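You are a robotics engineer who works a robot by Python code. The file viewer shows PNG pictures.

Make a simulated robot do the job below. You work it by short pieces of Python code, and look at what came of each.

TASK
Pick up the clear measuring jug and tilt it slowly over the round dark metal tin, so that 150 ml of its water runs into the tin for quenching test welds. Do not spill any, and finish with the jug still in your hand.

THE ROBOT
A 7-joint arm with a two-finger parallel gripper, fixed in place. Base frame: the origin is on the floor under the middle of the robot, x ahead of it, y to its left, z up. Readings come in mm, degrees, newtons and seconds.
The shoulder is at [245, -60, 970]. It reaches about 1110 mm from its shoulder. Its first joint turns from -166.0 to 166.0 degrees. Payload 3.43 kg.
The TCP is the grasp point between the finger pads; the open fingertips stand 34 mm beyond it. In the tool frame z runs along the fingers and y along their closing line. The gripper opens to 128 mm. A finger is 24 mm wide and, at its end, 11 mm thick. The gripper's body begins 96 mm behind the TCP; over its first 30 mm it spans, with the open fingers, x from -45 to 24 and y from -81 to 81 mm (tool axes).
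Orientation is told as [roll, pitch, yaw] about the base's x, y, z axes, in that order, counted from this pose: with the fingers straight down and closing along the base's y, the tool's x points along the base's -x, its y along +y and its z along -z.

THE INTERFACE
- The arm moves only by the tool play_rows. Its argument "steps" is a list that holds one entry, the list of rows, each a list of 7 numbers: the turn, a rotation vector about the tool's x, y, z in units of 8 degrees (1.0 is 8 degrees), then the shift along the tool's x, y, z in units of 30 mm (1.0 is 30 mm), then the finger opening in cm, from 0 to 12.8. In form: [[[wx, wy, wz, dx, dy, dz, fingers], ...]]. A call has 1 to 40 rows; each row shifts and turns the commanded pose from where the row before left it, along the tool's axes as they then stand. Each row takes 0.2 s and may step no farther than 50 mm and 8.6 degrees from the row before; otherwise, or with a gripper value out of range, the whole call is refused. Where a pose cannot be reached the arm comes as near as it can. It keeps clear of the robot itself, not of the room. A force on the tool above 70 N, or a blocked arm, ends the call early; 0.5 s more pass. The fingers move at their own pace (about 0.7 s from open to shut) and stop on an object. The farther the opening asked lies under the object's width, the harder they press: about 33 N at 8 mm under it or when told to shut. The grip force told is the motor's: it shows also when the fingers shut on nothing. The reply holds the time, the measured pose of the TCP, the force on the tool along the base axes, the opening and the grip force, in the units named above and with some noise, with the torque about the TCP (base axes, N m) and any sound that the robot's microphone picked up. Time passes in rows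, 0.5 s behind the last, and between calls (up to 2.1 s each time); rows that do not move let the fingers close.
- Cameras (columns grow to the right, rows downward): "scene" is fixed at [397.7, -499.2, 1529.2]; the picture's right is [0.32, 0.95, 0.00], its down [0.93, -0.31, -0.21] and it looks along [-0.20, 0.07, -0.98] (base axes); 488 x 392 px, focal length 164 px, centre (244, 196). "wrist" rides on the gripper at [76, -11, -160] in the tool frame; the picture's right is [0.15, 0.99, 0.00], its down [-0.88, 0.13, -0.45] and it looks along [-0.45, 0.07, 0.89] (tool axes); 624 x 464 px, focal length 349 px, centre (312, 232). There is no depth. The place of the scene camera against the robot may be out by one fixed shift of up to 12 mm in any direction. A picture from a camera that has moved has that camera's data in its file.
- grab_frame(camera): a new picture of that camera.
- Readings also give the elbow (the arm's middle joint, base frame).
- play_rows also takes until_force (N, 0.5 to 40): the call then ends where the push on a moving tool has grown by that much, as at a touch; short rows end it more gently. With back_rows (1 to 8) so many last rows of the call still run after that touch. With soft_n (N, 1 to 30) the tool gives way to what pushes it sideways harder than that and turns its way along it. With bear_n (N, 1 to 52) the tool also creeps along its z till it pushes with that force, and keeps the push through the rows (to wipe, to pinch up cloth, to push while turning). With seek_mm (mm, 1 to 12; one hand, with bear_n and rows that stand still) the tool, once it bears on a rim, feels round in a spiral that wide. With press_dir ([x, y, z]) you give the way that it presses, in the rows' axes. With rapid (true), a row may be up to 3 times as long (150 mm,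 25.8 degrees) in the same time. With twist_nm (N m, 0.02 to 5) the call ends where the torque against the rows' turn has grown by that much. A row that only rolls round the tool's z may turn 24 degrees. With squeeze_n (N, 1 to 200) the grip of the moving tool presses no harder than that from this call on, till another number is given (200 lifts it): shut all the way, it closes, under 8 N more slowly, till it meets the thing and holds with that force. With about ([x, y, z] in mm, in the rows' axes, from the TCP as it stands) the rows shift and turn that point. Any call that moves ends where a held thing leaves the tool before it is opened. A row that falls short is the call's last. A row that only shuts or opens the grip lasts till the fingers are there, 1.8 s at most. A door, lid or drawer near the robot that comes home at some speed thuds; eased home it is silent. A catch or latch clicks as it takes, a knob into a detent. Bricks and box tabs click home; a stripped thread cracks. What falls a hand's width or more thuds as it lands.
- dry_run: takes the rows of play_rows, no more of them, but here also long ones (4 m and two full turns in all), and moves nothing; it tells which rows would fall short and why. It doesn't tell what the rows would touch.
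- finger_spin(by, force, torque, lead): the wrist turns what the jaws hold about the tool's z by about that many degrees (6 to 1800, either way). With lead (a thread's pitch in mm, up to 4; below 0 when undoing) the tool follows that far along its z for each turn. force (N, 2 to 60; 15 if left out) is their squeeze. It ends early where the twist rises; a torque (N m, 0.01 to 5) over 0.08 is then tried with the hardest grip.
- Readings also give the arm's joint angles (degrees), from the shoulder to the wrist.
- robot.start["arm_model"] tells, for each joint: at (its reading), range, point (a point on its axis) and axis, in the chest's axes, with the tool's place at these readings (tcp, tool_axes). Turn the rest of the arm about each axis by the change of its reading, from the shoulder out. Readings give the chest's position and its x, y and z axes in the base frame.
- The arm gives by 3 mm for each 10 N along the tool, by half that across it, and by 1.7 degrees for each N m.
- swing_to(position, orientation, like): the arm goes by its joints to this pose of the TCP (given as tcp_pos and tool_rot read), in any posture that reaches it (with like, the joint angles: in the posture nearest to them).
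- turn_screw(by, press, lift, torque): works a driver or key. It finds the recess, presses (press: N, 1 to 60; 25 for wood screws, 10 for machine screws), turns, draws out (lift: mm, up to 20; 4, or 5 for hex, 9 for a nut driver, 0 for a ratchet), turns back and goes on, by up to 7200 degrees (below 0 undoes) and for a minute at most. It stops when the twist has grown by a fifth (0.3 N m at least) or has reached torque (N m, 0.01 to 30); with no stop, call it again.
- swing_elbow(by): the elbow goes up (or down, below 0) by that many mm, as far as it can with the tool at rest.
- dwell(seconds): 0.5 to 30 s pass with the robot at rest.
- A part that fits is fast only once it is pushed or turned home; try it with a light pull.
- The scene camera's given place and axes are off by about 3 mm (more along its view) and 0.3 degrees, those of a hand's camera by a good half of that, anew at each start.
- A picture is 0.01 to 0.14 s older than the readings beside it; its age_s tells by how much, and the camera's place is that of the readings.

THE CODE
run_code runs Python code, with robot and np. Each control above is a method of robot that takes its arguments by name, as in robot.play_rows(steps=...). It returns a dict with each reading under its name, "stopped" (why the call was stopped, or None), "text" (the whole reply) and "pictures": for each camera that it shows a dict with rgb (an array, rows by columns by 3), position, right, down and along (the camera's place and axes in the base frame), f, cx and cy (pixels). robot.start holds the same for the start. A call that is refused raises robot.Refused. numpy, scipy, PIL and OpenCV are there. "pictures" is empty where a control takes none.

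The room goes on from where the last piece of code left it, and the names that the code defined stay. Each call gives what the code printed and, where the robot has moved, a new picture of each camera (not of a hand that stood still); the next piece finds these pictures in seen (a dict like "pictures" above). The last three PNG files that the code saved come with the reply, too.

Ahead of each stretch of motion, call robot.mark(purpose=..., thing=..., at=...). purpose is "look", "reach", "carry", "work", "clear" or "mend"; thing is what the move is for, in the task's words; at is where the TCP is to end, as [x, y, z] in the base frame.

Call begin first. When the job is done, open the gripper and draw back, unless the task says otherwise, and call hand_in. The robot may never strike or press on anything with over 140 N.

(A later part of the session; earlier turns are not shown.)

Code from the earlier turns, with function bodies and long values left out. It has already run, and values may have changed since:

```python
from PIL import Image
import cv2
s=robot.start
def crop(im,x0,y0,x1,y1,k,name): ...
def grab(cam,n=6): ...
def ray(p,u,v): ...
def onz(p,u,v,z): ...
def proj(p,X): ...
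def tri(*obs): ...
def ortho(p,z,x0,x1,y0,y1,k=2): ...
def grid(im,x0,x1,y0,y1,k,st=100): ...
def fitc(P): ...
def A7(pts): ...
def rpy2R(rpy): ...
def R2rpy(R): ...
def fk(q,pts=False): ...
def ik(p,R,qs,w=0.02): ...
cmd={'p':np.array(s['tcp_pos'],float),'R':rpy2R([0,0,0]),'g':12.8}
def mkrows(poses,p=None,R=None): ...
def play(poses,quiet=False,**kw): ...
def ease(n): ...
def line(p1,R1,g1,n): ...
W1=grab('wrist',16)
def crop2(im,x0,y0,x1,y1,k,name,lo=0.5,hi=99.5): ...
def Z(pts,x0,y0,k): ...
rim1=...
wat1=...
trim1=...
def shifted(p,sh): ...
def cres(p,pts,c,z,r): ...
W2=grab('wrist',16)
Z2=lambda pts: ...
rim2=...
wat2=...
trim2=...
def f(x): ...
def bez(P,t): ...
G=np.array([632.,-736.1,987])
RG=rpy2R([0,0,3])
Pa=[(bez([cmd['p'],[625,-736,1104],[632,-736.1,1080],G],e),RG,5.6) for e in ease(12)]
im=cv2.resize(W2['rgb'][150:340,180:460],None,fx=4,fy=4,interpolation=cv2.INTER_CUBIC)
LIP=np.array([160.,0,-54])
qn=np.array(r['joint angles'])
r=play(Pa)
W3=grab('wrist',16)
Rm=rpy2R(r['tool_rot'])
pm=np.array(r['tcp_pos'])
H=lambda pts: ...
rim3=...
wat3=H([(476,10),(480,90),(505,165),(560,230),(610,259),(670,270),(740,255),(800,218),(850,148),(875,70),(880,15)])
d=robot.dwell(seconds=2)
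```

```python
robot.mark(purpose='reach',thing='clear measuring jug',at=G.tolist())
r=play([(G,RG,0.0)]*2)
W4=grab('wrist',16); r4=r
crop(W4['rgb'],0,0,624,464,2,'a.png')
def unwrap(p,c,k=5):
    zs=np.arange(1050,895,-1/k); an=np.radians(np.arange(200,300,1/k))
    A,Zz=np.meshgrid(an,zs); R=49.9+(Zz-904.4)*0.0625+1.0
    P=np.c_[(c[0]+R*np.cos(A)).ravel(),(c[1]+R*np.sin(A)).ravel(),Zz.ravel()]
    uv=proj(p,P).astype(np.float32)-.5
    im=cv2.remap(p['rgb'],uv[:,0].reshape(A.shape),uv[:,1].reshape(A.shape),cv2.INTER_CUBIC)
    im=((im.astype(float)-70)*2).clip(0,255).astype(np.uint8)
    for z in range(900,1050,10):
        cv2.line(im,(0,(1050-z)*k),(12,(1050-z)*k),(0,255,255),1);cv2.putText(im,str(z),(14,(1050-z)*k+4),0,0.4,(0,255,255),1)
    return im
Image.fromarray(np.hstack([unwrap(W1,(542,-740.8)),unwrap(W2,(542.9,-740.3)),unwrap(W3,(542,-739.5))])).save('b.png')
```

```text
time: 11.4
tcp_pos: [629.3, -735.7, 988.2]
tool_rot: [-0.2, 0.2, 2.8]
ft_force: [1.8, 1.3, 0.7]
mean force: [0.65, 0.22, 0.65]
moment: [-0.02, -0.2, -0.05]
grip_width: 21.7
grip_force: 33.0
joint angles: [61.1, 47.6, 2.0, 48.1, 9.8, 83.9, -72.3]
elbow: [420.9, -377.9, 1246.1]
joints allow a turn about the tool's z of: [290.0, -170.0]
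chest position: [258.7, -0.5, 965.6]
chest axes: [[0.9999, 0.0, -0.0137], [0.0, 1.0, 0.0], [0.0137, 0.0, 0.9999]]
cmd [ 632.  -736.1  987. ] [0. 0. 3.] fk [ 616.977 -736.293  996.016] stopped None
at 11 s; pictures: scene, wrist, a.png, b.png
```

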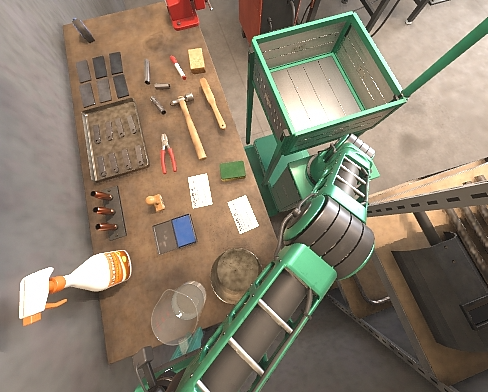

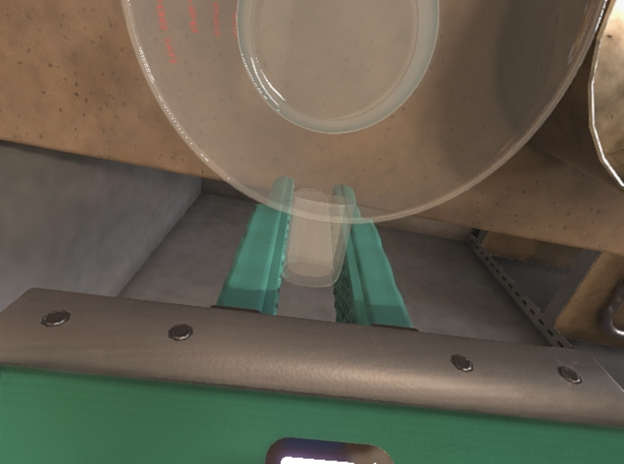

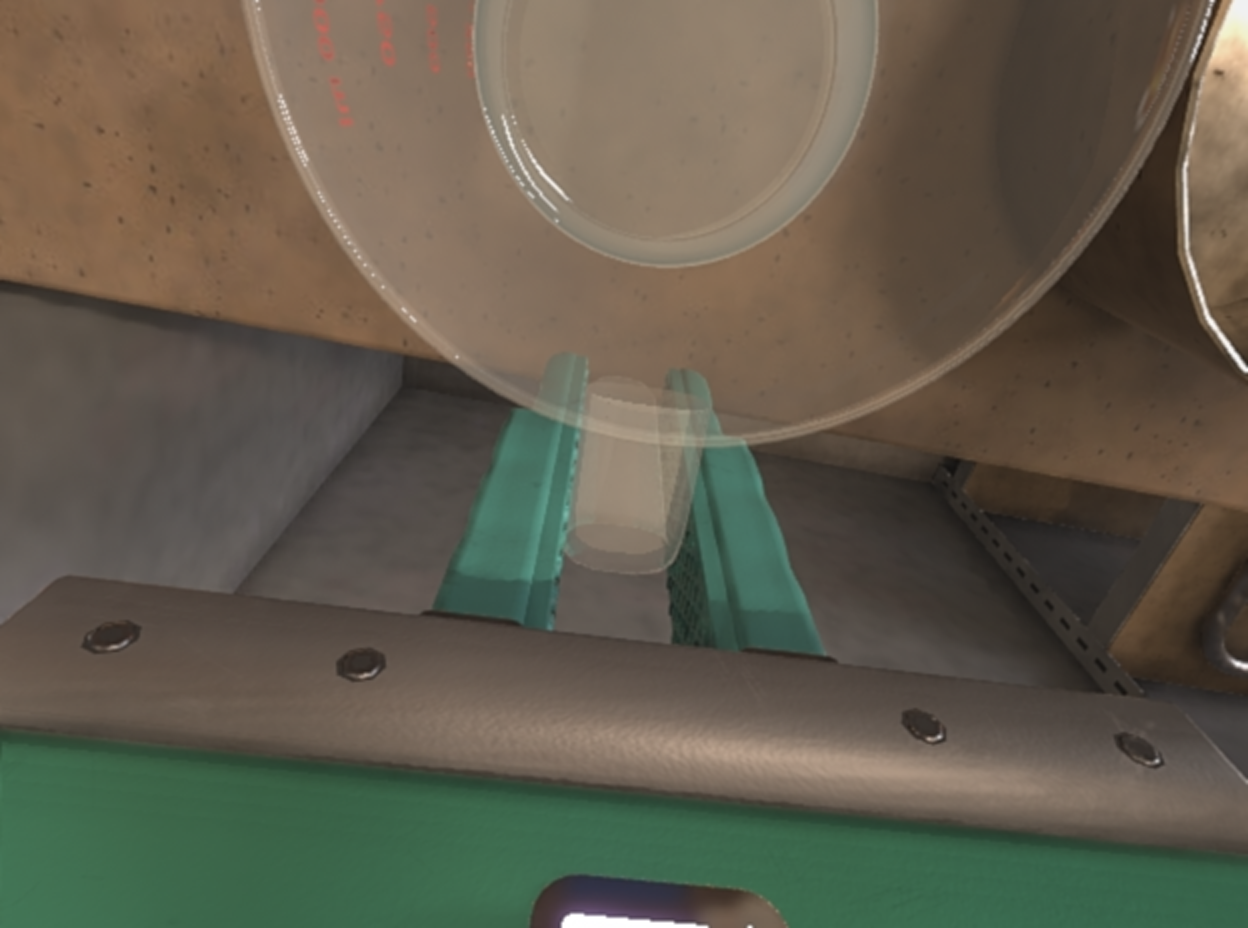

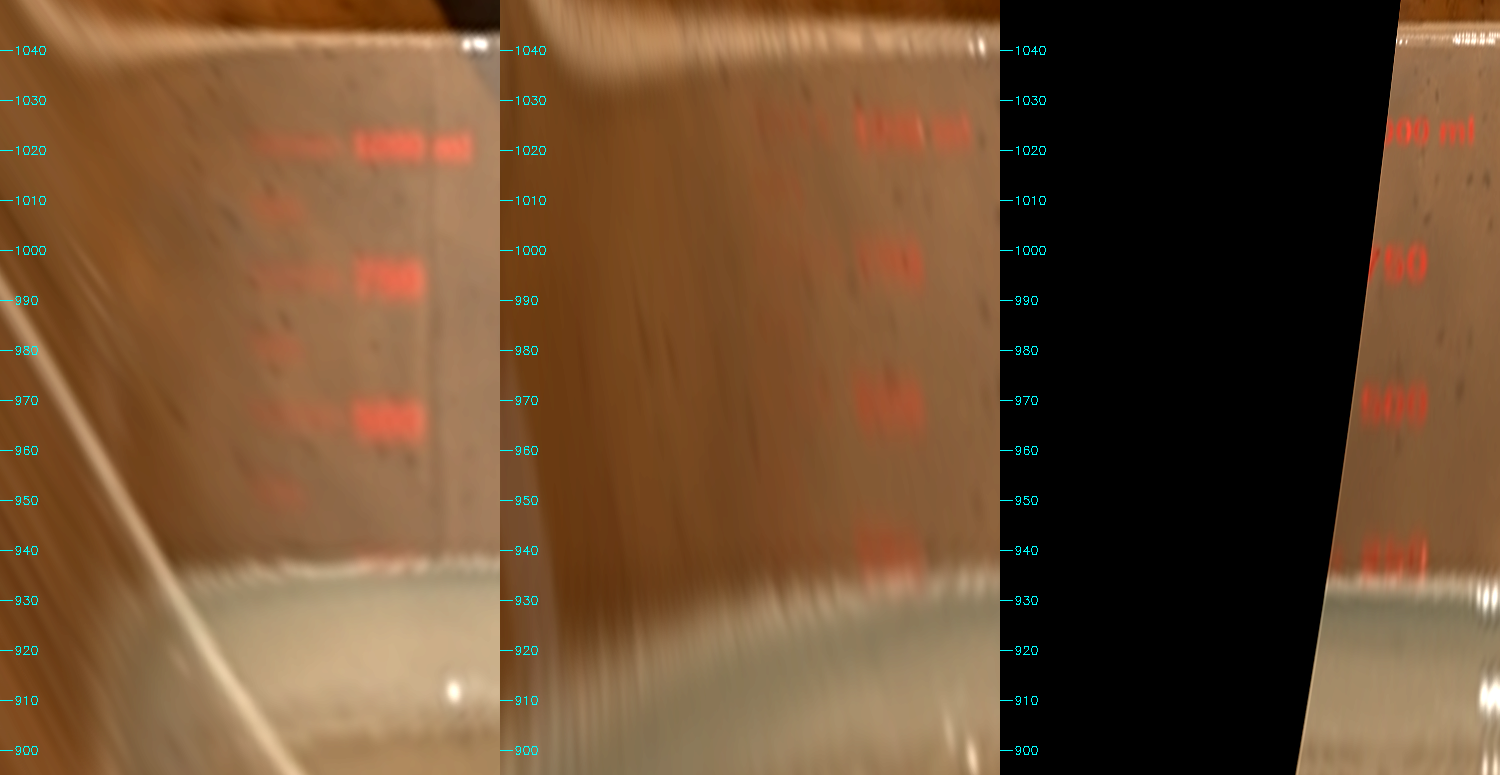

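```python
# jug interior model (jug frame: h up from the inner bottom, a toward the spout)
RB,SL,HH=49.3,0.0635,138.5
hs=(np.arange(600)+.5)*HH/600
def vol(th,c,rb=RB):   # water where h*cos - a*sin < c
    t=np.radians(max(th,1e-3)); R=rb+SL*hs; a=np.clip((hs*np.cos(t)-c)/np.sin(t)/R,-1,1)
    return np.sum(R**2*(np.arccos(a)-a*np.sqrt(1-a*a)))*HH/600/1000
def cap(th,a,h): t=np.radians(th); return vol(th,h*np.cos(t)-a*np.sin(t))
for th in range(54,82,2): print(th,round(cap(th,70,HH)),round(cap(th,58,HH)),round(cap(th,57.5,HH-15)))
TIN=np.array([506.5,-563.5]); TZ=990.; TR=80.
an=np.radians(np.arange(0,360,5)); JP=[]
for h in np.linspace(0,142,36):
    R=51.3+h*0.0635+12.5*np.clip((h-105)/37,0,1)**1.5*np.exp(-(((an+np.pi)%(2*np.pi)-np.pi)/0.32)**2)
    JP.append(np.c_[88+R*np.cos(an),R*np.sin(an),np.full(an.size,88-h)])
JP=np.vstack(JP)
def clear(p,R):
    P=p+JP@R.T; d=np.linalg.norm(P[:,:2]-TIN,axis=1)-TR
    return np.min(np.hypot(d,np.clip(P[:,2]-TZ,0,None)))
YAW=-45; FW=-np.array([np.cos(np.radians(YAW)),np.sin(np.radians(YAW)),0])
def pour_pose(th,lipz,back=28):
    R=rpy2R([0,-th,YAW]); return np.r_[TIN,lipz]-FW*back-R@LIP,R
for th in [0,10,20,30,40,50,55,60,65,70,75,80]:
    z=1250
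    while clear(*pour_pose(th,z))>16 and z>1000: z-=1
    print(th,z,pour_pose(th,z)[0].round(0))
```

```text
54 376 512 393
56 330 466 355
58 287 421 319
60 246 377 284
62 207 335 251
64 171 294 220
66 138 256 190
68 108 219 162
70 81 184 136
72 57 152 111
74 36 121 88
76 20 94 67
78 8 68 48
80 1 46 32
0 1147 [ 639. -696. 1093.]
10 1141 [ 644. -701. 1116.]
20 1119 [ 646. -703. 1123.]
30 1075 [ 643. -700. 1108.]
40 1050 [ 638. -695. 1111.]
50 1033 [ 628. -685. 1121.]
55 1026 [ 622. -679. 1126.]
60 1020 [ 616. -673. 1132.]
65 1015 [ 609. -666. 1137.]
70 1009 [ 601. -658. 1141.]
75 1004 [ 592. -649. 1145.]
80 1000 [ 584. -641. 1148.]
at 11 s; pictures: none, as the robot has not moved
```

```python
def sm(t): t=np.clip(t,0,1); return t*t*(3-2*t)
PL=np.array([637.,-706,1102])
n=18
Pb=[]
for i in range(1,n+1):
    t=i/n; ez=sm(t/0.85); ey=sm((t-0.25)/0.75)
    Pb.append((np.r_[G[:2]+(PL[:2]-G[:2])*ey,G[2]+(PL[2]-G[2])*ez],rpy2R([0,0,3+(YAW-3)*ey]),0.0))
print([round(clear(p,R)) for p,R,_ in Pb])
print(robot.dry_run(steps=[mkrows(Pb)])['text'])
q=np.array(r['joint angles'])
for p,R,_ in Pb[::2]+Pb[-1:]:
    q,e=ik(p+np.array([-14,0,7]),R,q); print(p.round(0),q.round(0),round(e,1))
```

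```text
[44, 44, 45, 45, 45, 43, 38, 31, 23, 14, 5, 10, 17, 22, 24, 24, 24, 24]
every row is in reach
[ 632. -736.  988.] [ 61.  48.   1.  48.  10.  84. -72.] 0.0
[ 632. -736.  999.] [ 60.  48.   1.  46.  10.  86. -72.] 0.0
[ 632. -736. 1016.] [ 60.  48.   0.  43.   9.  89. -72.] 0.0
[ 632. -733. 1037.] [ 60.  48.  -0.  40.  11.  92. -70.] 0.0
[ 633. -728. 1060.] [ 59.  49.  -2.  36.  14.  95. -65.] 0.0
[ 634. -722. 1080.] [ 57.  49.  -4.  33.  18.  99. -58.] 0.0
[ 635. -715. 1095.] [ 56.  49.  -6.  30.  22. 102. -51.] 0.0
[ 636. -710. 1102.] [ 55.  49.  -7.  29.  25. 103. -46.] 0.0
[ 637. -706. 1102.] [ 54.  49.  -8.  29.  28. 103. -43.] 0.0
[ 637. -706. 1102.] [ 54.  49.  -8.  30.  29. 103. -43.] 0.0
at 11 s; pictures: scene, wrist
```

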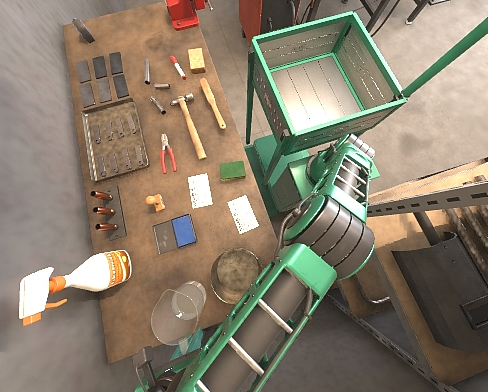

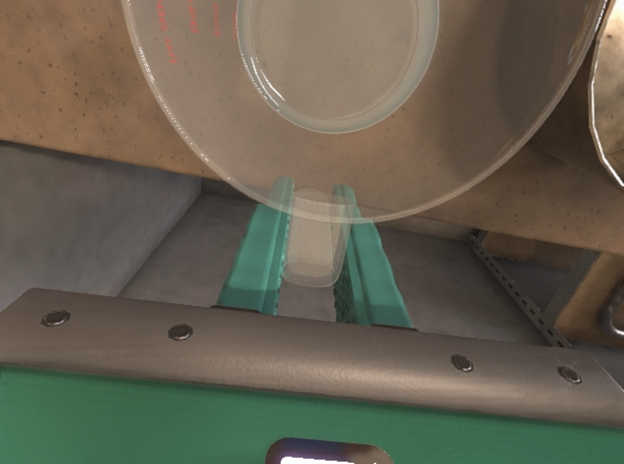

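```python
PL=np.array([633.,-733,1103]); Y1=-10
n=13; Pb=[]
for i in range(1,n+1):
    t=i/n; ez=sm(t); ey=sm((t-0.35)/0.65)
    Pb.append((np.r_[G[:2]+(PL[:2]-G[:2])*ey,G[2]+(PL[2]-G[2])*ez],rpy2R([0,0,3+(Y1-3)*ey]),0.0))
cl=[round(clear(p,R)) for p,R,_ in Pb]; print(cl)
t_=robot.dry_run(steps=[mkrows(Pb)])['text']; print(t_)
assert min(cl)>20 and 'every row' in t_
robot.mark(purpose='carry',thing='clear measuring jug',at=PL.tolist())
r=play(Pb); r5=r
W5=grab('wrist',16); S5=grab('scene')
crop(W5['rgb'],0,0,624,464,2,'a.png')
```

```text
[44, 44, 45, 46, 46, 46, 44, 41, 38, 35, 36, 37, 38]
every row is in reach
time: 14.7
tcp_pos: [630.9, -734.6, 1105.1]
tool_rot: [0.2, 0.0, -10.0]
ft_force: [-0.3, -0.2, -4.6]
moment: [-0.06, -0.42, 0.0]
grip_width: 21.7
grip_force: 33.0
joint angles: [61.8, 58.4, 1.6, 9.3, -1.3, 112.1, -49.8]
elbow: [440.0, -420.6, 1173.9]
joints allow a turn about the tool's z of: [0.0, 0.0]
chest position: [258.8, -0.6, 965.5]
chest axes: [[0.9999, 0.0, -0.0138], [0.0, 1.0, 0.0002], [0.0138, -0.0002, 0.9999]]
cmd [ 633. -733. 1103.] [  0.   0. -10.] fk [ 615.938 -734.461 1113.652] stopped None
at 15 s; pictures: scene, wrist, a.png
```

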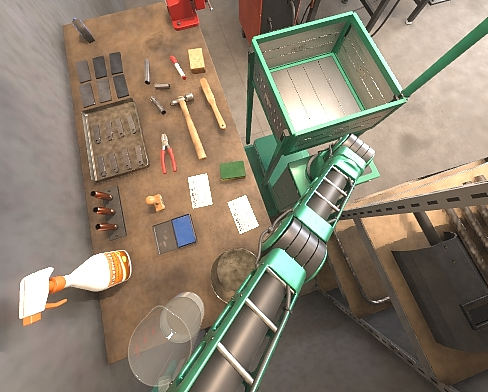

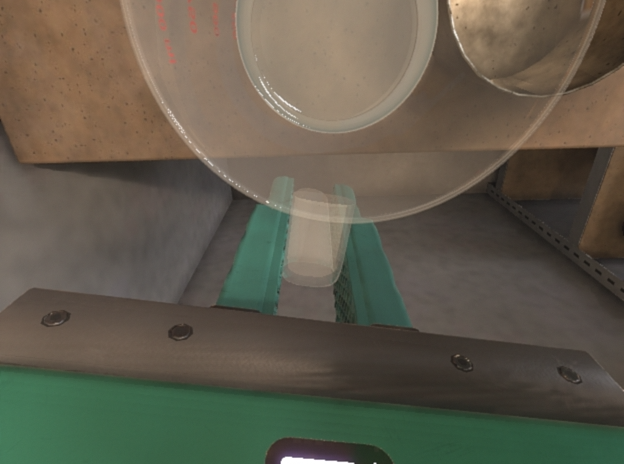

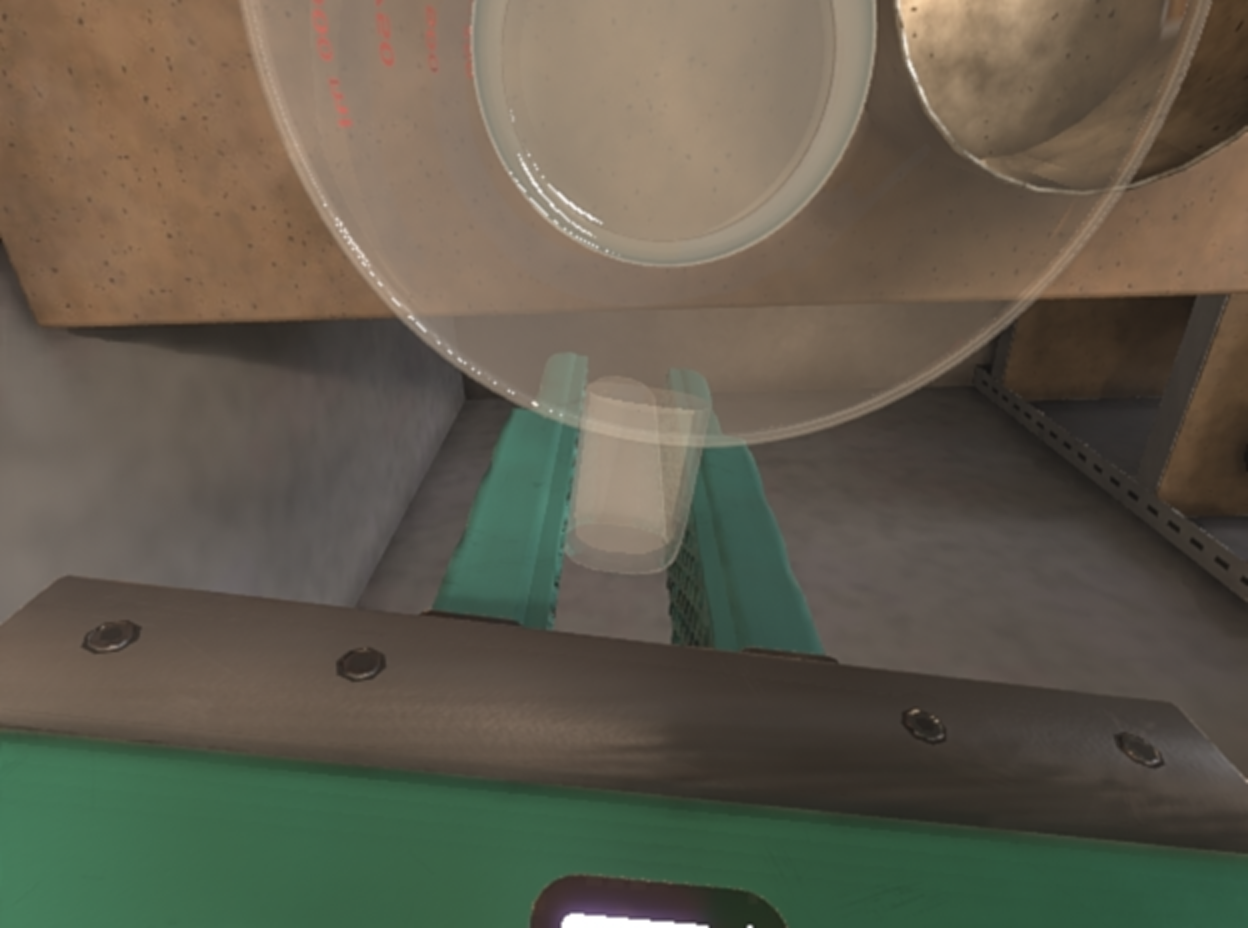

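```python
def lipz(th): return float(np.interp(th,[30,40,48,55,60,65,70,75,80],[1092,1062,1045,1034,1028,1023,1018,1014,1011]))
pe,Re=pour_pose(48,lipz(48))
n=22; Pc=[]
for e in ease(n):
    ey=1-(1-e)**1.5
    p=bez([PL,PL+[3,15,25],pe+[8,-10,6],pe],e)
    Pc.append((p,rpy2R([0,-48*e,Y1+(YAW-Y1)*ey]),0.0))
print(pe,[round(clear(p,R)) for p,R,_ in Pc])
print(robot.dry_run(steps=[mkrows(Pc)])['text'])
q=np.array(r['joint angles'])
for p,R,_ in Pc[::3]:
    q,e=ik(p+np.array([-14,0,7]),R,q); print(p.round(0),q.round(0),round(e,1))
trim5=H([(898,10),(906,60),(930,112),(965,152),(1020,182),(1085,193),(1150,181),(1210,155),(1244,132)])
trim3=H([(1205,55),(1190,130),(1184,220),(1192,280),(1210,325),(1245,370)])
for z in (985,988,991,994): print(z,[fitc([onz(p,u,v,z) for u,v in pts])[0].round(1) for p,pts in [(W1,trim1),(W2,trim2),(W5,trim5)]])
```

```text
[ 630.379 -687.379 1127.77 ] [37, 36, 34, 32, 29, 26, 24, 21, 20, 21, 22, 24, 25, 25, 26, 26, 25, 24, 24, 23, 23, 23]
every row is in reach
[ 633. -733. 1103.] [ 61.  61.   1.   5.  -2. 114. -49.] 0.0
[ 634. -729. 1109.] [ 66.  61.  17.   6. -29. 115. -17.] 0.1
[ 635. -722. 1117.] [ 71.  48.  14.  32. -45.  94.   3.] 0.0
[ 636. -712. 1125.] [ 68.  35.  -2.  54. -44.  69.   5.] 0.0
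[ 635. -702. 1129.] [ 61.  25. -11.  72. -34.  51.  -0.] 0.0
[ 634. -693. 1130.] [ 58.  19. -13.  85. -26.  36.  -3.] 0.0
[ 631. -689. 1129.] [ 57.  16. -14.  92. -23.  26.  -5.] 0.0
[ 630. -687. 1128.] [ 57.  15. -14.  94. -23.  23.  -5.] 0.0
985 [array([ 507.9, -563.7,   79.7]), array([ 509.1, -561.5,   80. ]), array([ 505.3, -559.7,   82.2])]
988 [array([ 506.9, -563.8,   79.1]), array([ 508.9, -563.4,   79.2]), array([ 505.9, -561.5,   81.3])]
991 [array([ 505.9, -563.8,   78.4]), array([ 508.7, -565.3,   78.4]), array([ 506.4, -563.4,   80.4])]
994 [array([ 504.8, -563.9,   77.8]), array([ 508.4, -567.1,   77.5]), array([ 506.9, -565.3,   79.5])]
at 15 s; pictures: scene, wrist
```

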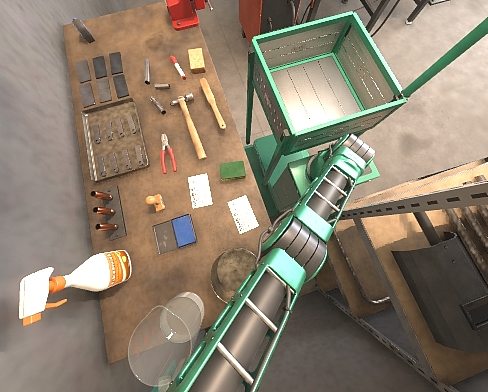

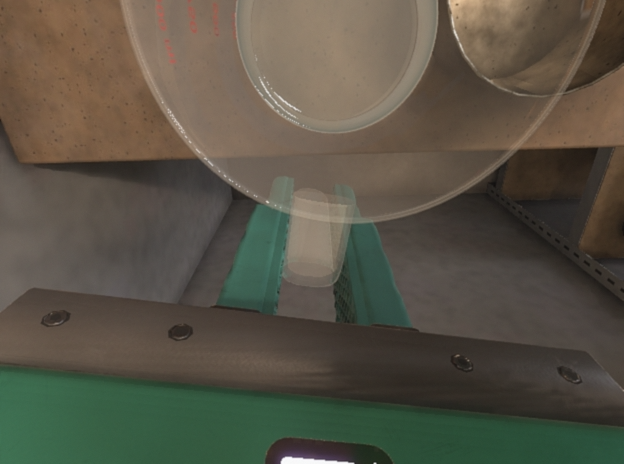

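```python
n=24; Pc=[]
for e in ease(n):
    ey=1-(1-e)**1.25
    p=bez([PL,PL+[0,14,14],pe+[8,-10,13],pe],e)
    Pc.append((p,rpy2R([0,-48*e,Y1+(YAW-Y1)*ey]),0.0))
cl=[round(clear(p,R)) for p,R,_ in Pc]; print(cl)
t_=robot.dry_run(steps=[mkrows(Pc)])['text']; print(t_)
assert min(cl)>=18 and 'every row' in t_
robot.mark(purpose='carry',thing='clear measuring jug',at=pe.round(1).tolist())
r=play(Pc); r6=r
W6=grab('wrist',16); S6=grab('scene')
crop(W6['rgb'],0,0,624,464,2,'a.png')
crop(S6['rgb'],100,170,340,392,5,'b.png')
```

```text
[37, 36, 34, 32, 29, 27, 24, 22, 20, 20, 21, 22, 23, 25, 26, 27, 27, 26, 26, 25, 24, 23, 23, 23]
every row is in reach
time: 20.1
tcp_pos: [628.9, -687.0, 1129.1]
tool_rot: [-0.1, -47.8, -44.7]
ft_force: [0.6, -0.2, -4.5]
moment: [-0.11, -0.1, -0.02]
grip_width: 21.7
grip_force: 32.8
joint angles: [101.4, 19.1, 47.0, 95.3, 0.9, 24.3, -17.6]
elbow: [238.7, -237.2, 1392.7]
joints allow a turn about the tool's z of: [220.0, -160.0]
chest position: [258.7, -0.6, 965.5]
chest axes: [[0.9999, 0.0, -0.0138], [0.0, 1.0, 0.0002], [0.0138, -0.0002, 0.9999]]
cmd [ 630.379 -687.379 1127.77 ] [  0. -48. -45.] fk [ 612.741 -687.609 1136.737] stopped None
at 20 s; pictures: scene, wrist, a.png, b.png
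```

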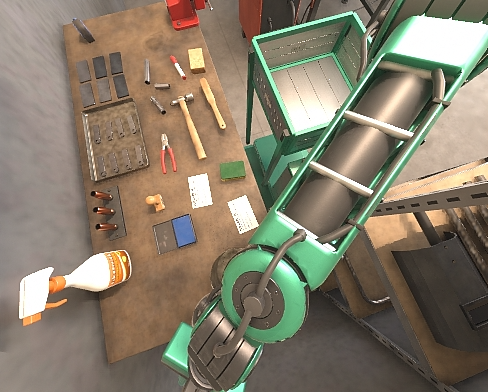

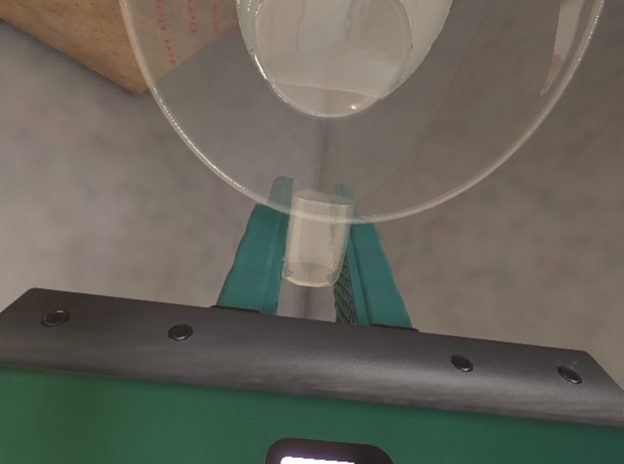

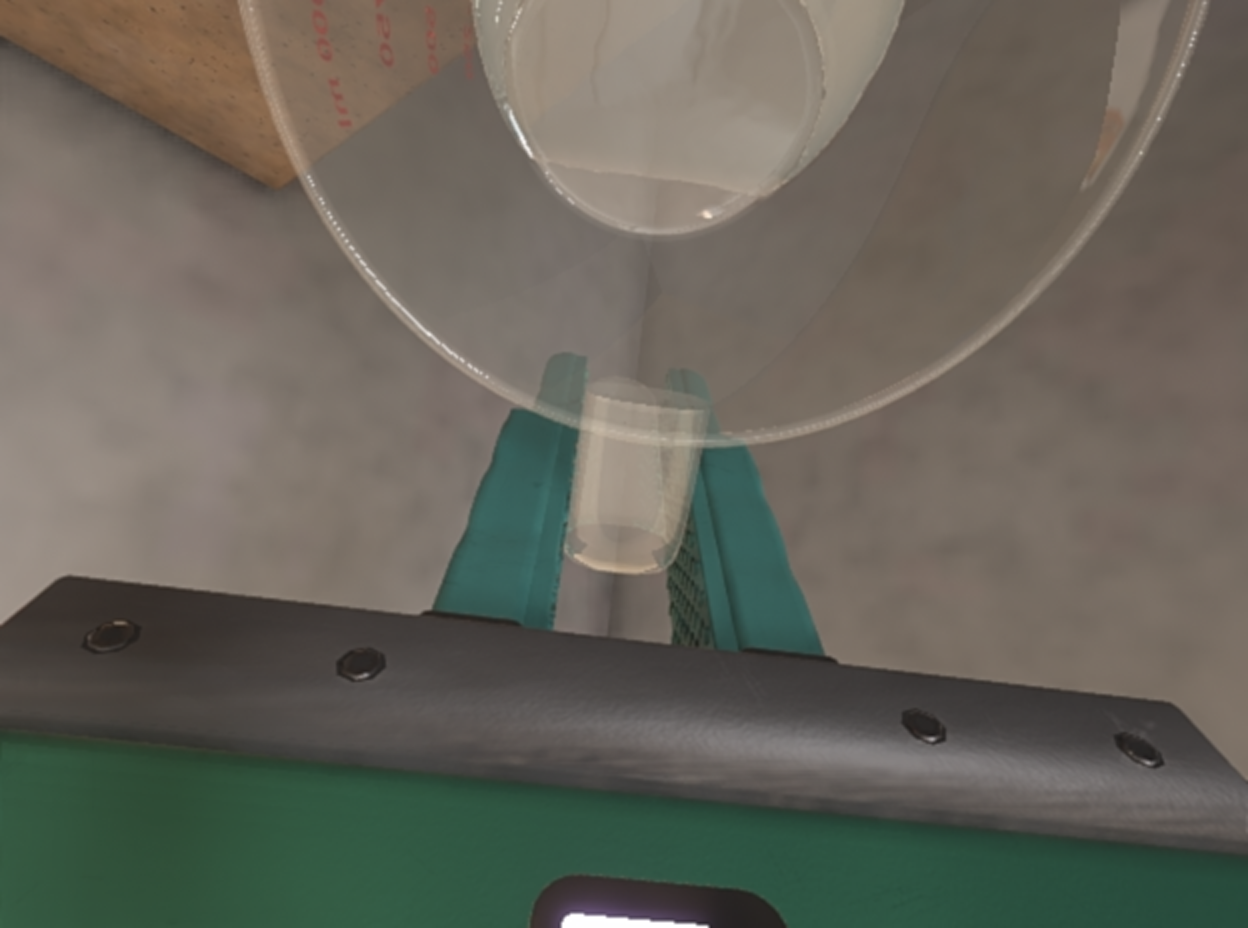

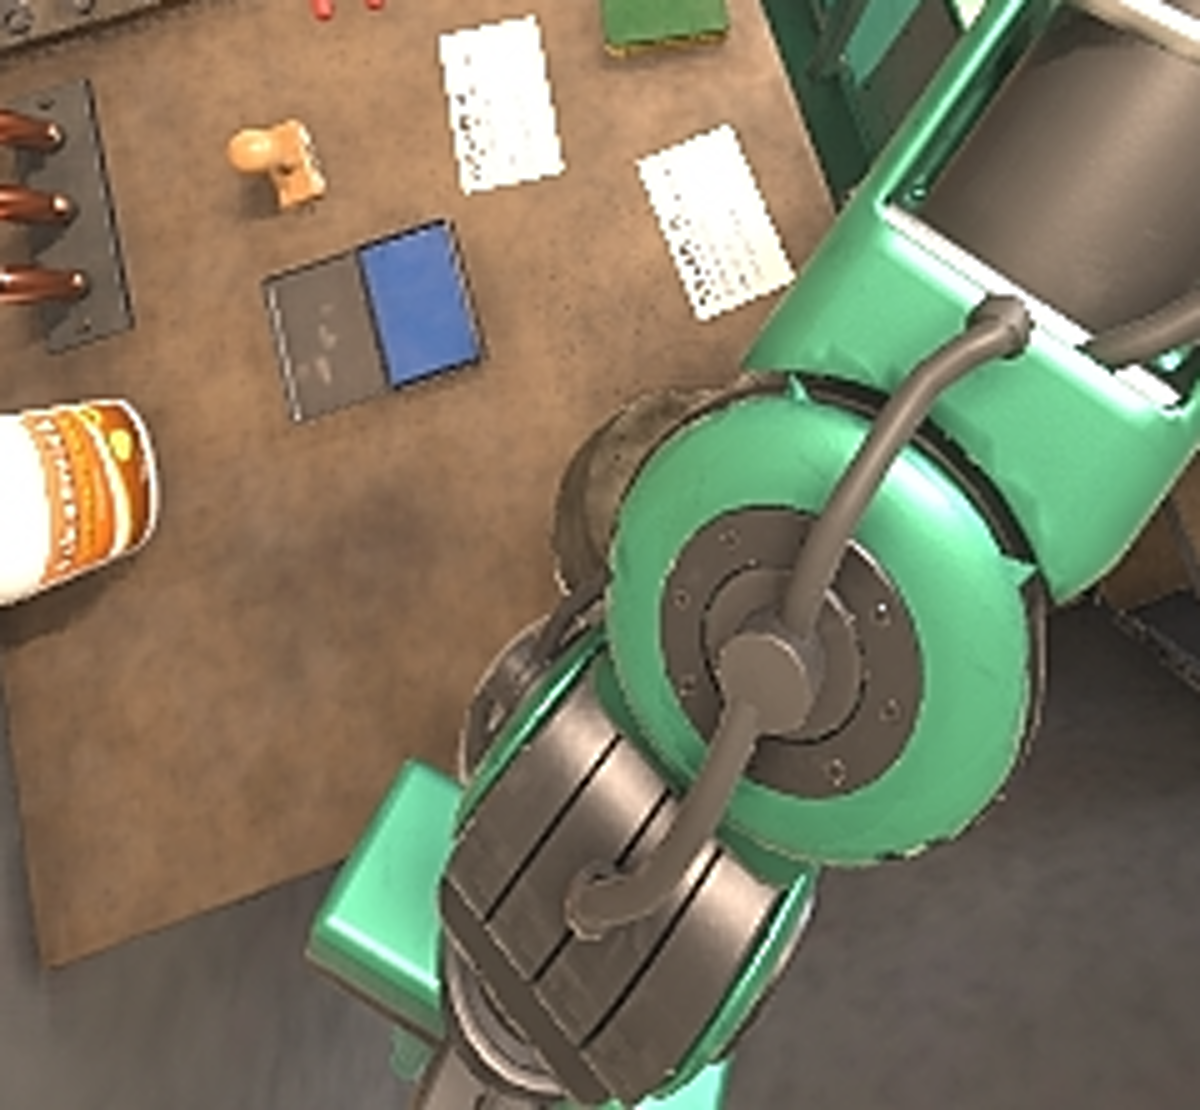

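```python
WT=[]
def weigh(sec,tag):
    d=robot.dwell(seconds=sec); WT.append((tag,sec,d['mean force'],d['tool_rot'],d['tcp_pos'])); print(tag,sec,d['mean force'],d['moment'],d['tool_rot'],d['time']); return d
for i in range(3): weigh(5,'full48')
W6=grab('wrist',16)
def totool(p,rr):
    R=rpy2R(rr['tool_rot']);t=np.array(rr['tcp_pos']); q=dict(p)
    q['position']=R.T@(p['position']-t)
    for k in ['right','down','along']: q[k]=R.T@p[k]
    return q
CT=[totool(a,b) for a,b in [(W4,r4),(W5,r5),(W6,r6),(s['pictures']['wrist'],s)]]
CAM=dict(CT[-1])
for k in ['position','right','down','along']: print(k,[c[k] for c in CT])
def wt(p): q=dict(CAM); q['rgb']=p['rgb']; return q
def gdir(p):  # up direction in tool axes
    return sum(CAM[k]*p[k][2] for k in ['right','down','along'])
print(gdir(W6),np.degrees(np.arctan2(-gdir(W6)[0],-gdir(W6)[2])))
ZB=84.5
def bottom(p,k=6,z=ZB):
    xs=np.arange(125,25,-1/k)-.5/k; ys=np.arange(-75,85,1/k)+.5/k
    Y,Xx=np.meshgrid(ys,xs)
    uv=proj(CAM,np.c_[Xx.ravel(),Y.ravel(),np.full(Xx.size,z)]).astype(np.float32)-0.5
    return cv2.remap(p['rgb'].astype(np.float32),uv[:,0].reshape(Y.shape),uv[:,1].reshape(Y.shape),cv2.INTER_CUBIC),xs,ys
def showb(p,k=6):
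    im,xs,ys=bottom(p,k); im=((im-85)*2.4).clip(0,255).astype(np.uint8)
    for x in range(30,125,10):
        cv2.line(im,(0,(125-x)*k),(14,(125-x)*k),(0,255,255),1);cv2.putText(im,str(x),(16,(125-x)*k+4),0,0.45,(0,255,255),1)
    return im
Image.fromarray(np.vstack([showb(W5),showb(W6)])).save('a.png')
```

```text
full48 5 [0.03, 0.04, -4.54] [-0.09, -0.14, -0.02] [-0.1, -47.8, -44.7] 25.5
full48 5 [0.1, -0.06, -4.34] [-0.09, -0.13, 0.02] [-0.1, -47.8, -44.7] 30.5
full48 5 [0.03, -0.09, -4.46] [-0.08, -0.11, 0.03] [-0.1, -47.8, -44.7] 35.5
position [array([  76.936,  -12.638, -158.789]), array([  76.027,  -11.125, -158.84 ]), array([  77.663,  -11.692, -158.726]), array([  76.879,  -11.856, -159.121])]
right [array([ 0.147,  0.989, -0.002]), array([ 0.148,  0.989, -0.002]), array([0.146, 0.989, 0.002]), array([0.148, 0.989, 0.002])]
down [array([-0.881,  0.13 , -0.455]), array([-0.881,  0.131, -0.456]), array([-0.88 ,  0.13 , -0.457]), array([-0.881,  0.133, -0.455])]
along [array([-0.449,  0.069,  0.891]), array([-0.45 ,  0.069,  0.89 ]), array([-0.453,  0.065,  0.889]), array([-0.45 ,  0.066,  0.891])]
[-0.743  0.001 -0.669] 47.97463200562121
at 35 s; pictures: scene, wrist, a.png
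```

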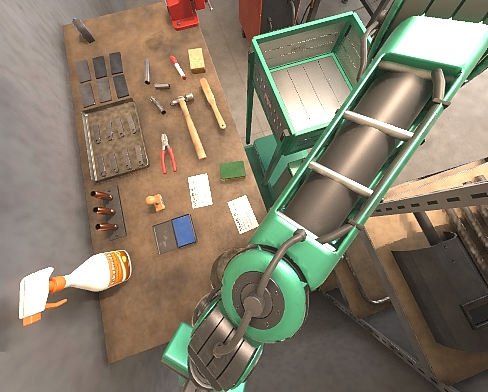

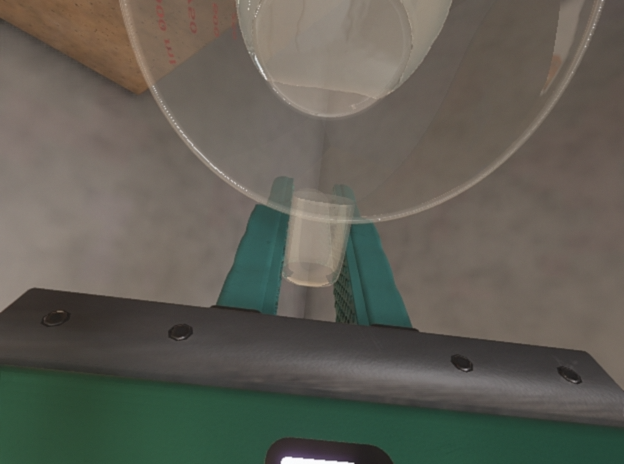

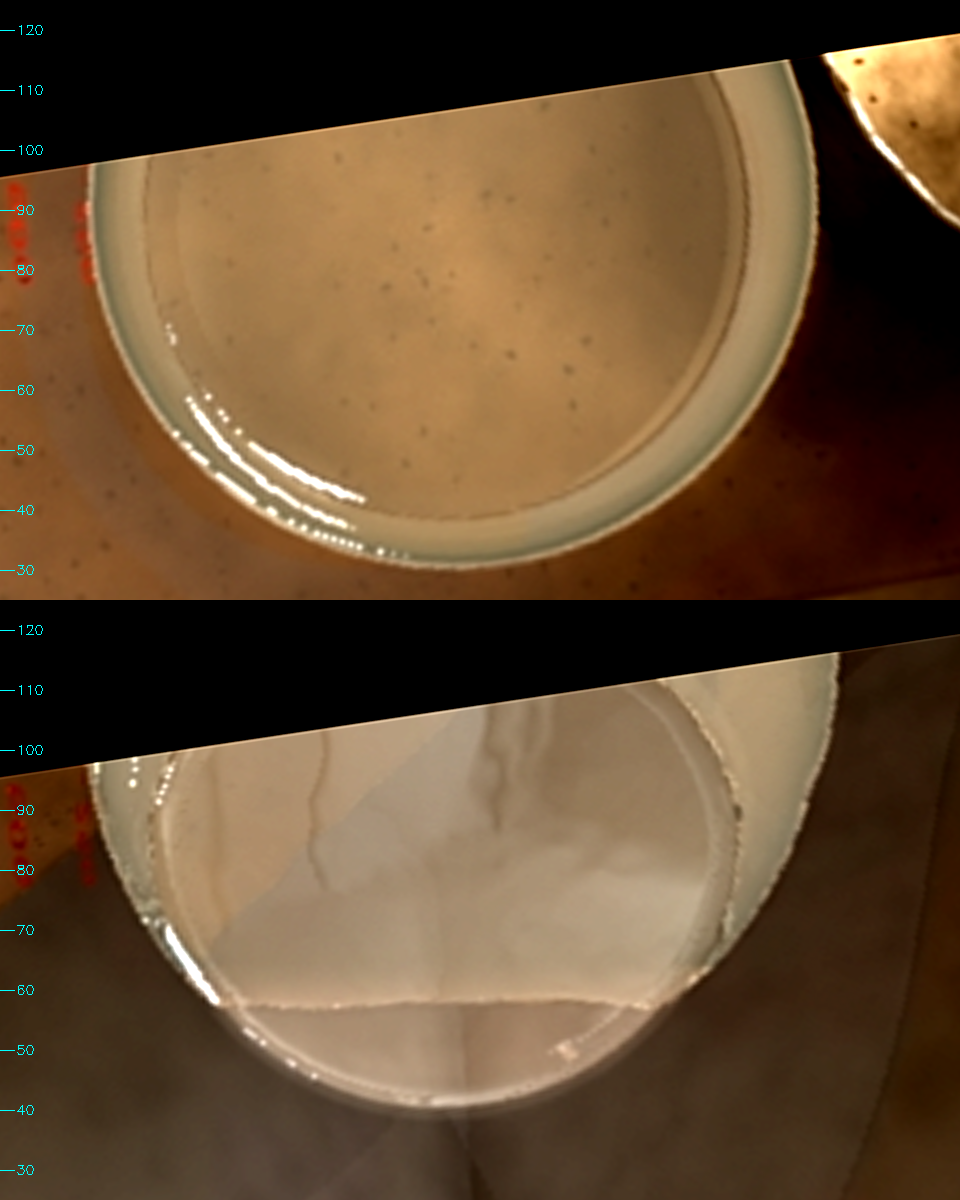

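```python
from scipy.ndimage import map_coordinates
from scipy.optimize import brentq
rim5=H([(251,5),(282,110),(338,232),(410,320),(480,376),(560,417),(650,438),(740,440),(850,417),(950,364),(1040,286),(1128,178),(1192,60)])
print('rim',fitc([onz(CAM,u,v,-54.5) for u,v in rim5]))
def edge_ring(p,z,c0,r0,dr=4):
    g=p['rgb'].astype(float)@[0.2,0.4,0.4]; out=[]
    for a in np.radians(np.arange(80,285,5)):
        rs=np.arange(r0-dr,r0+dr,.05); P=np.c_[c0[0]+rs*np.cos(a),c0[1]+rs*np.sin(a),np.full(rs.size,z)]
        uv=proj(CAM,P)-.5
        if uv[:,1].min()<1: continue
        I=map_coordinates(g,[uv[:,1],uv[:,0]],order=3); out.append(P[np.argmin(np.gradient(I))])
    return np.array(out)
for W in (W4,W5): print('water',fitc(edge_ring(W,48.3,(88.5,-1),51.5)))
AXB=np.array([88.6,-0.9])
def gauge(p,show=None,vr=(60,340)):
    up=gdir(p); th=np.degrees(np.arctan2(-up[0],-up[2])); t=np.radians(th)
    g=p['rgb'].astype(float)@[0.2,0.4,0.4]; g=np.minimum(g,175)
    cs=np.arange(*[brentq(lambda c:vol(th,c)-v,-70,140) for v in vr],.04)
    res={}; marks=[]
    def scan(P,ok):
        uv=proj(CAM,P)-.5; ok=ok&(uv[:,1]>1)
        if ok.sum()<60: return None
        I=map_coordinates(g,[uv[:,1],uv[:,0]],order=3); gr=np.gradient(I); gr[~ok]=0; i=np.argmin(gr)
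        idx=np.where(ok)[0]
        if i<idx[0]+8 or i>idx[-1]-8: return None
        marks.append(uv[i]+.5); return vol(th,cs[i])
    if th>30:
        o=[]
        for y in np.arange(-27,28,3.):
            a=-cs/np.sin(t); o.append(scan(np.c_[AXB[0]+a,np.full(a.size,AXB[1]+y),np.full(a.size,ZB)],np.hypot(a,y)<44))
        res['bottom']=o
    for nm,sg in (('left',-1),('right',1)):
        o=[]
        for ph in np.radians(np.arange(60,180 if th<30 else 116,2.)):
            h=(cs+RB*np.cos(ph)*np.sin(t))/(np.cos(t)-SL*np.cos(ph)*np.sin(t)); R=RB+SL*h
            o.append(scan(np.c_[AXB[0]+R*np.cos(ph),AXB[1]+sg*R*np.sin(ph),ZB-h],(h>9)&(h<125)))
        res[nm]=o
    print('tilt %.2f'%th)
    for k,o in res.items():
        o=np.array([v for v in o if v is not None]); print('  ',k,len(o),np.percentile(o,[25,50,75]).round(1) if len(o) else '')
    if show:
        im=crop2(p['rgb'],210,0,480,140,5,None); im2=im.copy()
        for u,v in marks: cv2.circle(im2,(int((u-210)*5),int(v*5)),2,(255,0,0),-1)
        Image.fromarray(im2).save(show)
    return th
gauge(W5,'a.png');gauge(W6,'b.png')
```

```text
rim (array([89.48 , -0.709, 60.238]), np.float64(0.2867494117753785))
water (array([89.13 , -0.063, 51.508]), np.float64(1.166524903277945))
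water (array([90.02 , -0.707, 51.824]), np.float64(1.2826616779361484))
tilt 0.02
   left 48 [259.7 297.4 309.2]
   right 57 [282.1 284.1 284.6]
tilt 47.97
   bottom 19 [294.7 296.9 300.9]
   left 17 [300.5 307.2 310.4]
   right 26 [274.3 280.8 287.7]
at 35 s; pictures: a.png, b.png
```

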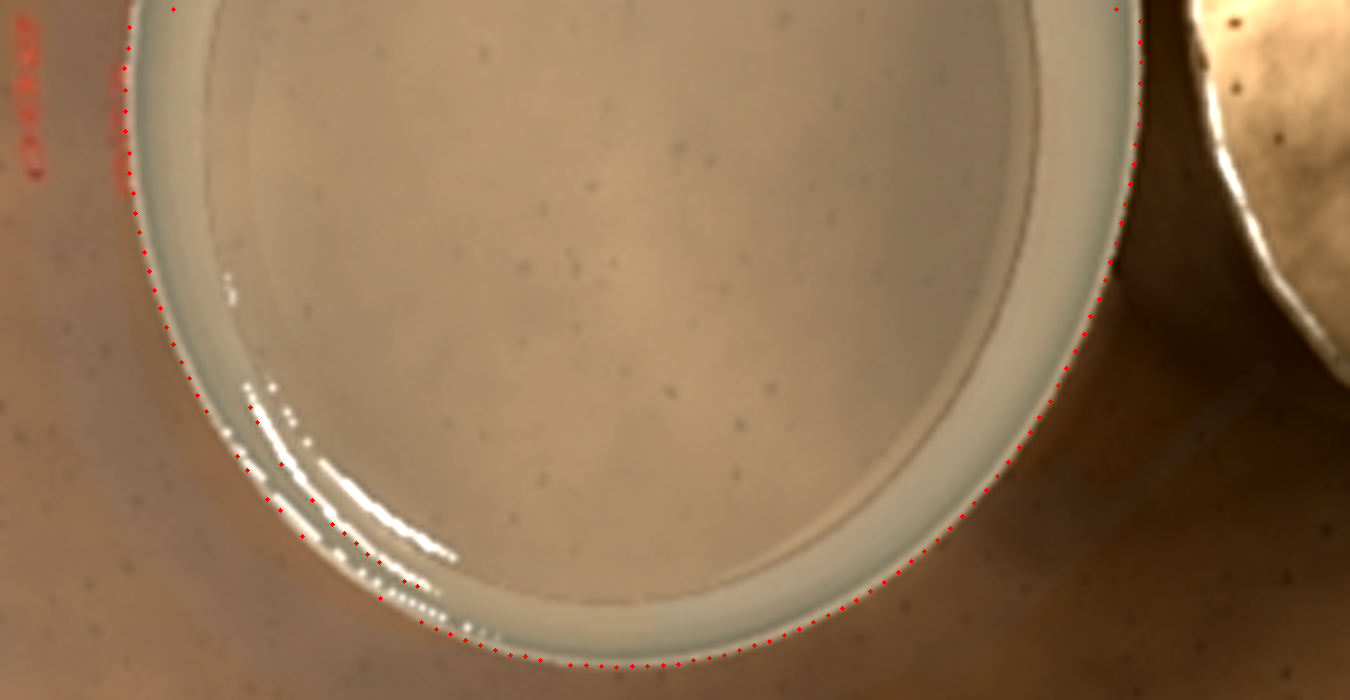

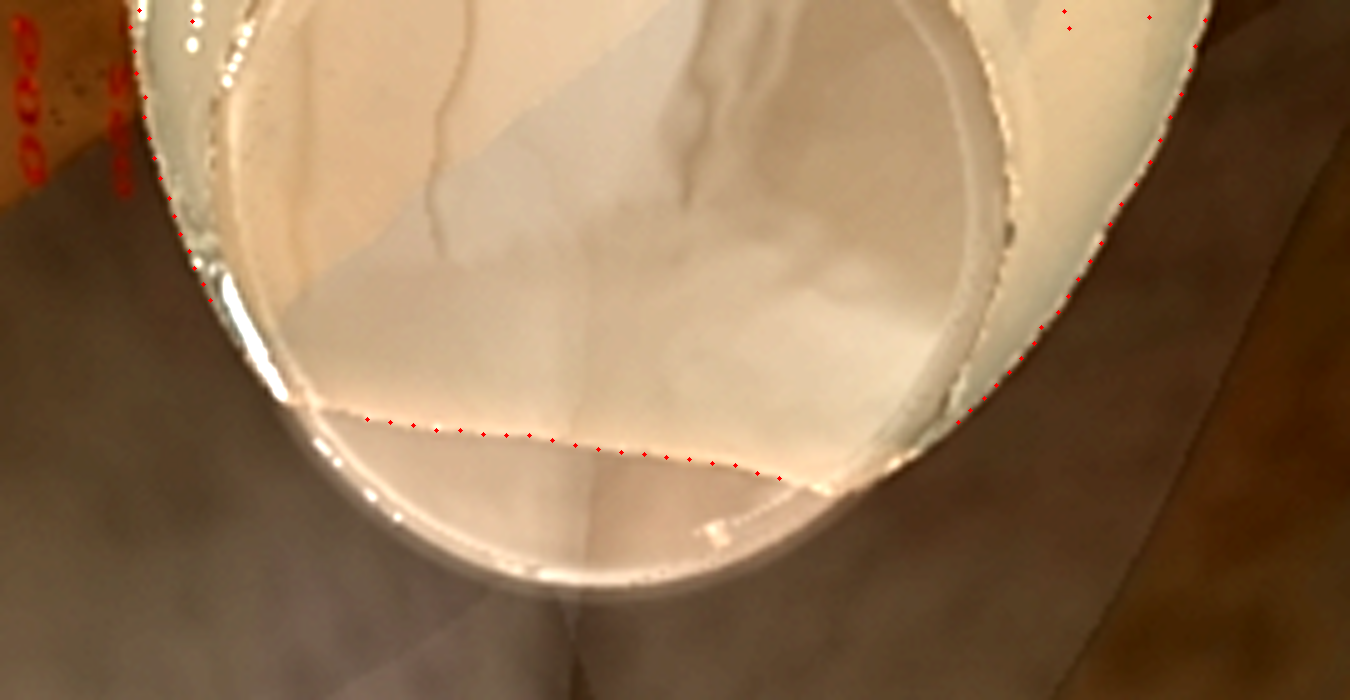

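```python
TH=48.
def tilt(ths,purpose='work'):
    global TH
    P=[(*pour_pose(t,lipz(t)),0.0) for t in ths]
    c=min(clear(p,R) for p,R,_ in P); assert c>16,c
    t_=robot.dry_run(steps=[mkrows(P)])['text']; assert 'every row' in t_,t_
    robot.mark(purpose=purpose,thing='clear measuring jug',at=P[-1][0].round(1).tolist())
    r=play(P); TH=ths[-1]
    print('lip',np.array(r['tcp_pos'])+rpy2R(r['tool_rot'])@LIP)
    return r
v=np.interp(np.arange(40),[0,3,11,17,35,39],[1,3.2,3.2,1.6,1.5,.5]); ths=48+15.5*np.cumsum(v)/v.sum()
r=tilt(ths)
gauge(r['pictures']['wrist'] if r['pictures'] else grab('wrist',1))
weigh(3,'63.5')
W7=grab('wrist',8); gauge(W7,'a.png')
S7=grab('scene',3); crop(S7['rgb'],100,170,340,392,4,'b.png');
```

```text
time: 44.2
tcp_pos: [608.4, -666.7, 1145.6]
tool_rot: [-0.2, -63.5, -45.0]
ft_force: [1.6, 0.7, -4.2]
moment: [-0.06, -0.04, -0.02]
grip_width: 21.7
grip_force: 33.6
joint angles: [109.9, 12.5, 46.6, 109.0, -12.9, 1.6, -15.9]
elbow: [227.5, -188.3, 1406.8]
joints allow a turn about the tool's z of: [200.0, -160.0]
chest position: [258.7, -0.5, 965.5]
chest axes: [[0.9999, 0.0, -0.0137], [0.0, 1.0, 0.0001], [0.0137, -0.0001, 0.9999]]
cmd [ 610.952 -667.952 1143.595] [  0.  -63.5 -45. ] fk [ 594.219 -667.232 1153.598] stopped None
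lip [ 523.88  -581.913 1026.505]
tilt 63.73
   bottom 18 [207.8 252.4 256. ]
   left 6 [252.9 254.6 262.5]
   right 15 [229.3 234.5 241.3]
63.5 3 [-0.01, -0.16, -3.84] [0.01, -0.03, 0.01] [-0.2, -63.6, -44.9] 47.6
tilt 63.72
   bottom 18 [230.5 231.3 264.8]
   left 5 [241.5 242.9 298.2]
   right 14 [209.  211.  221.6]
at 49 s; pictures: scene, wrist, a.png, b.png
```

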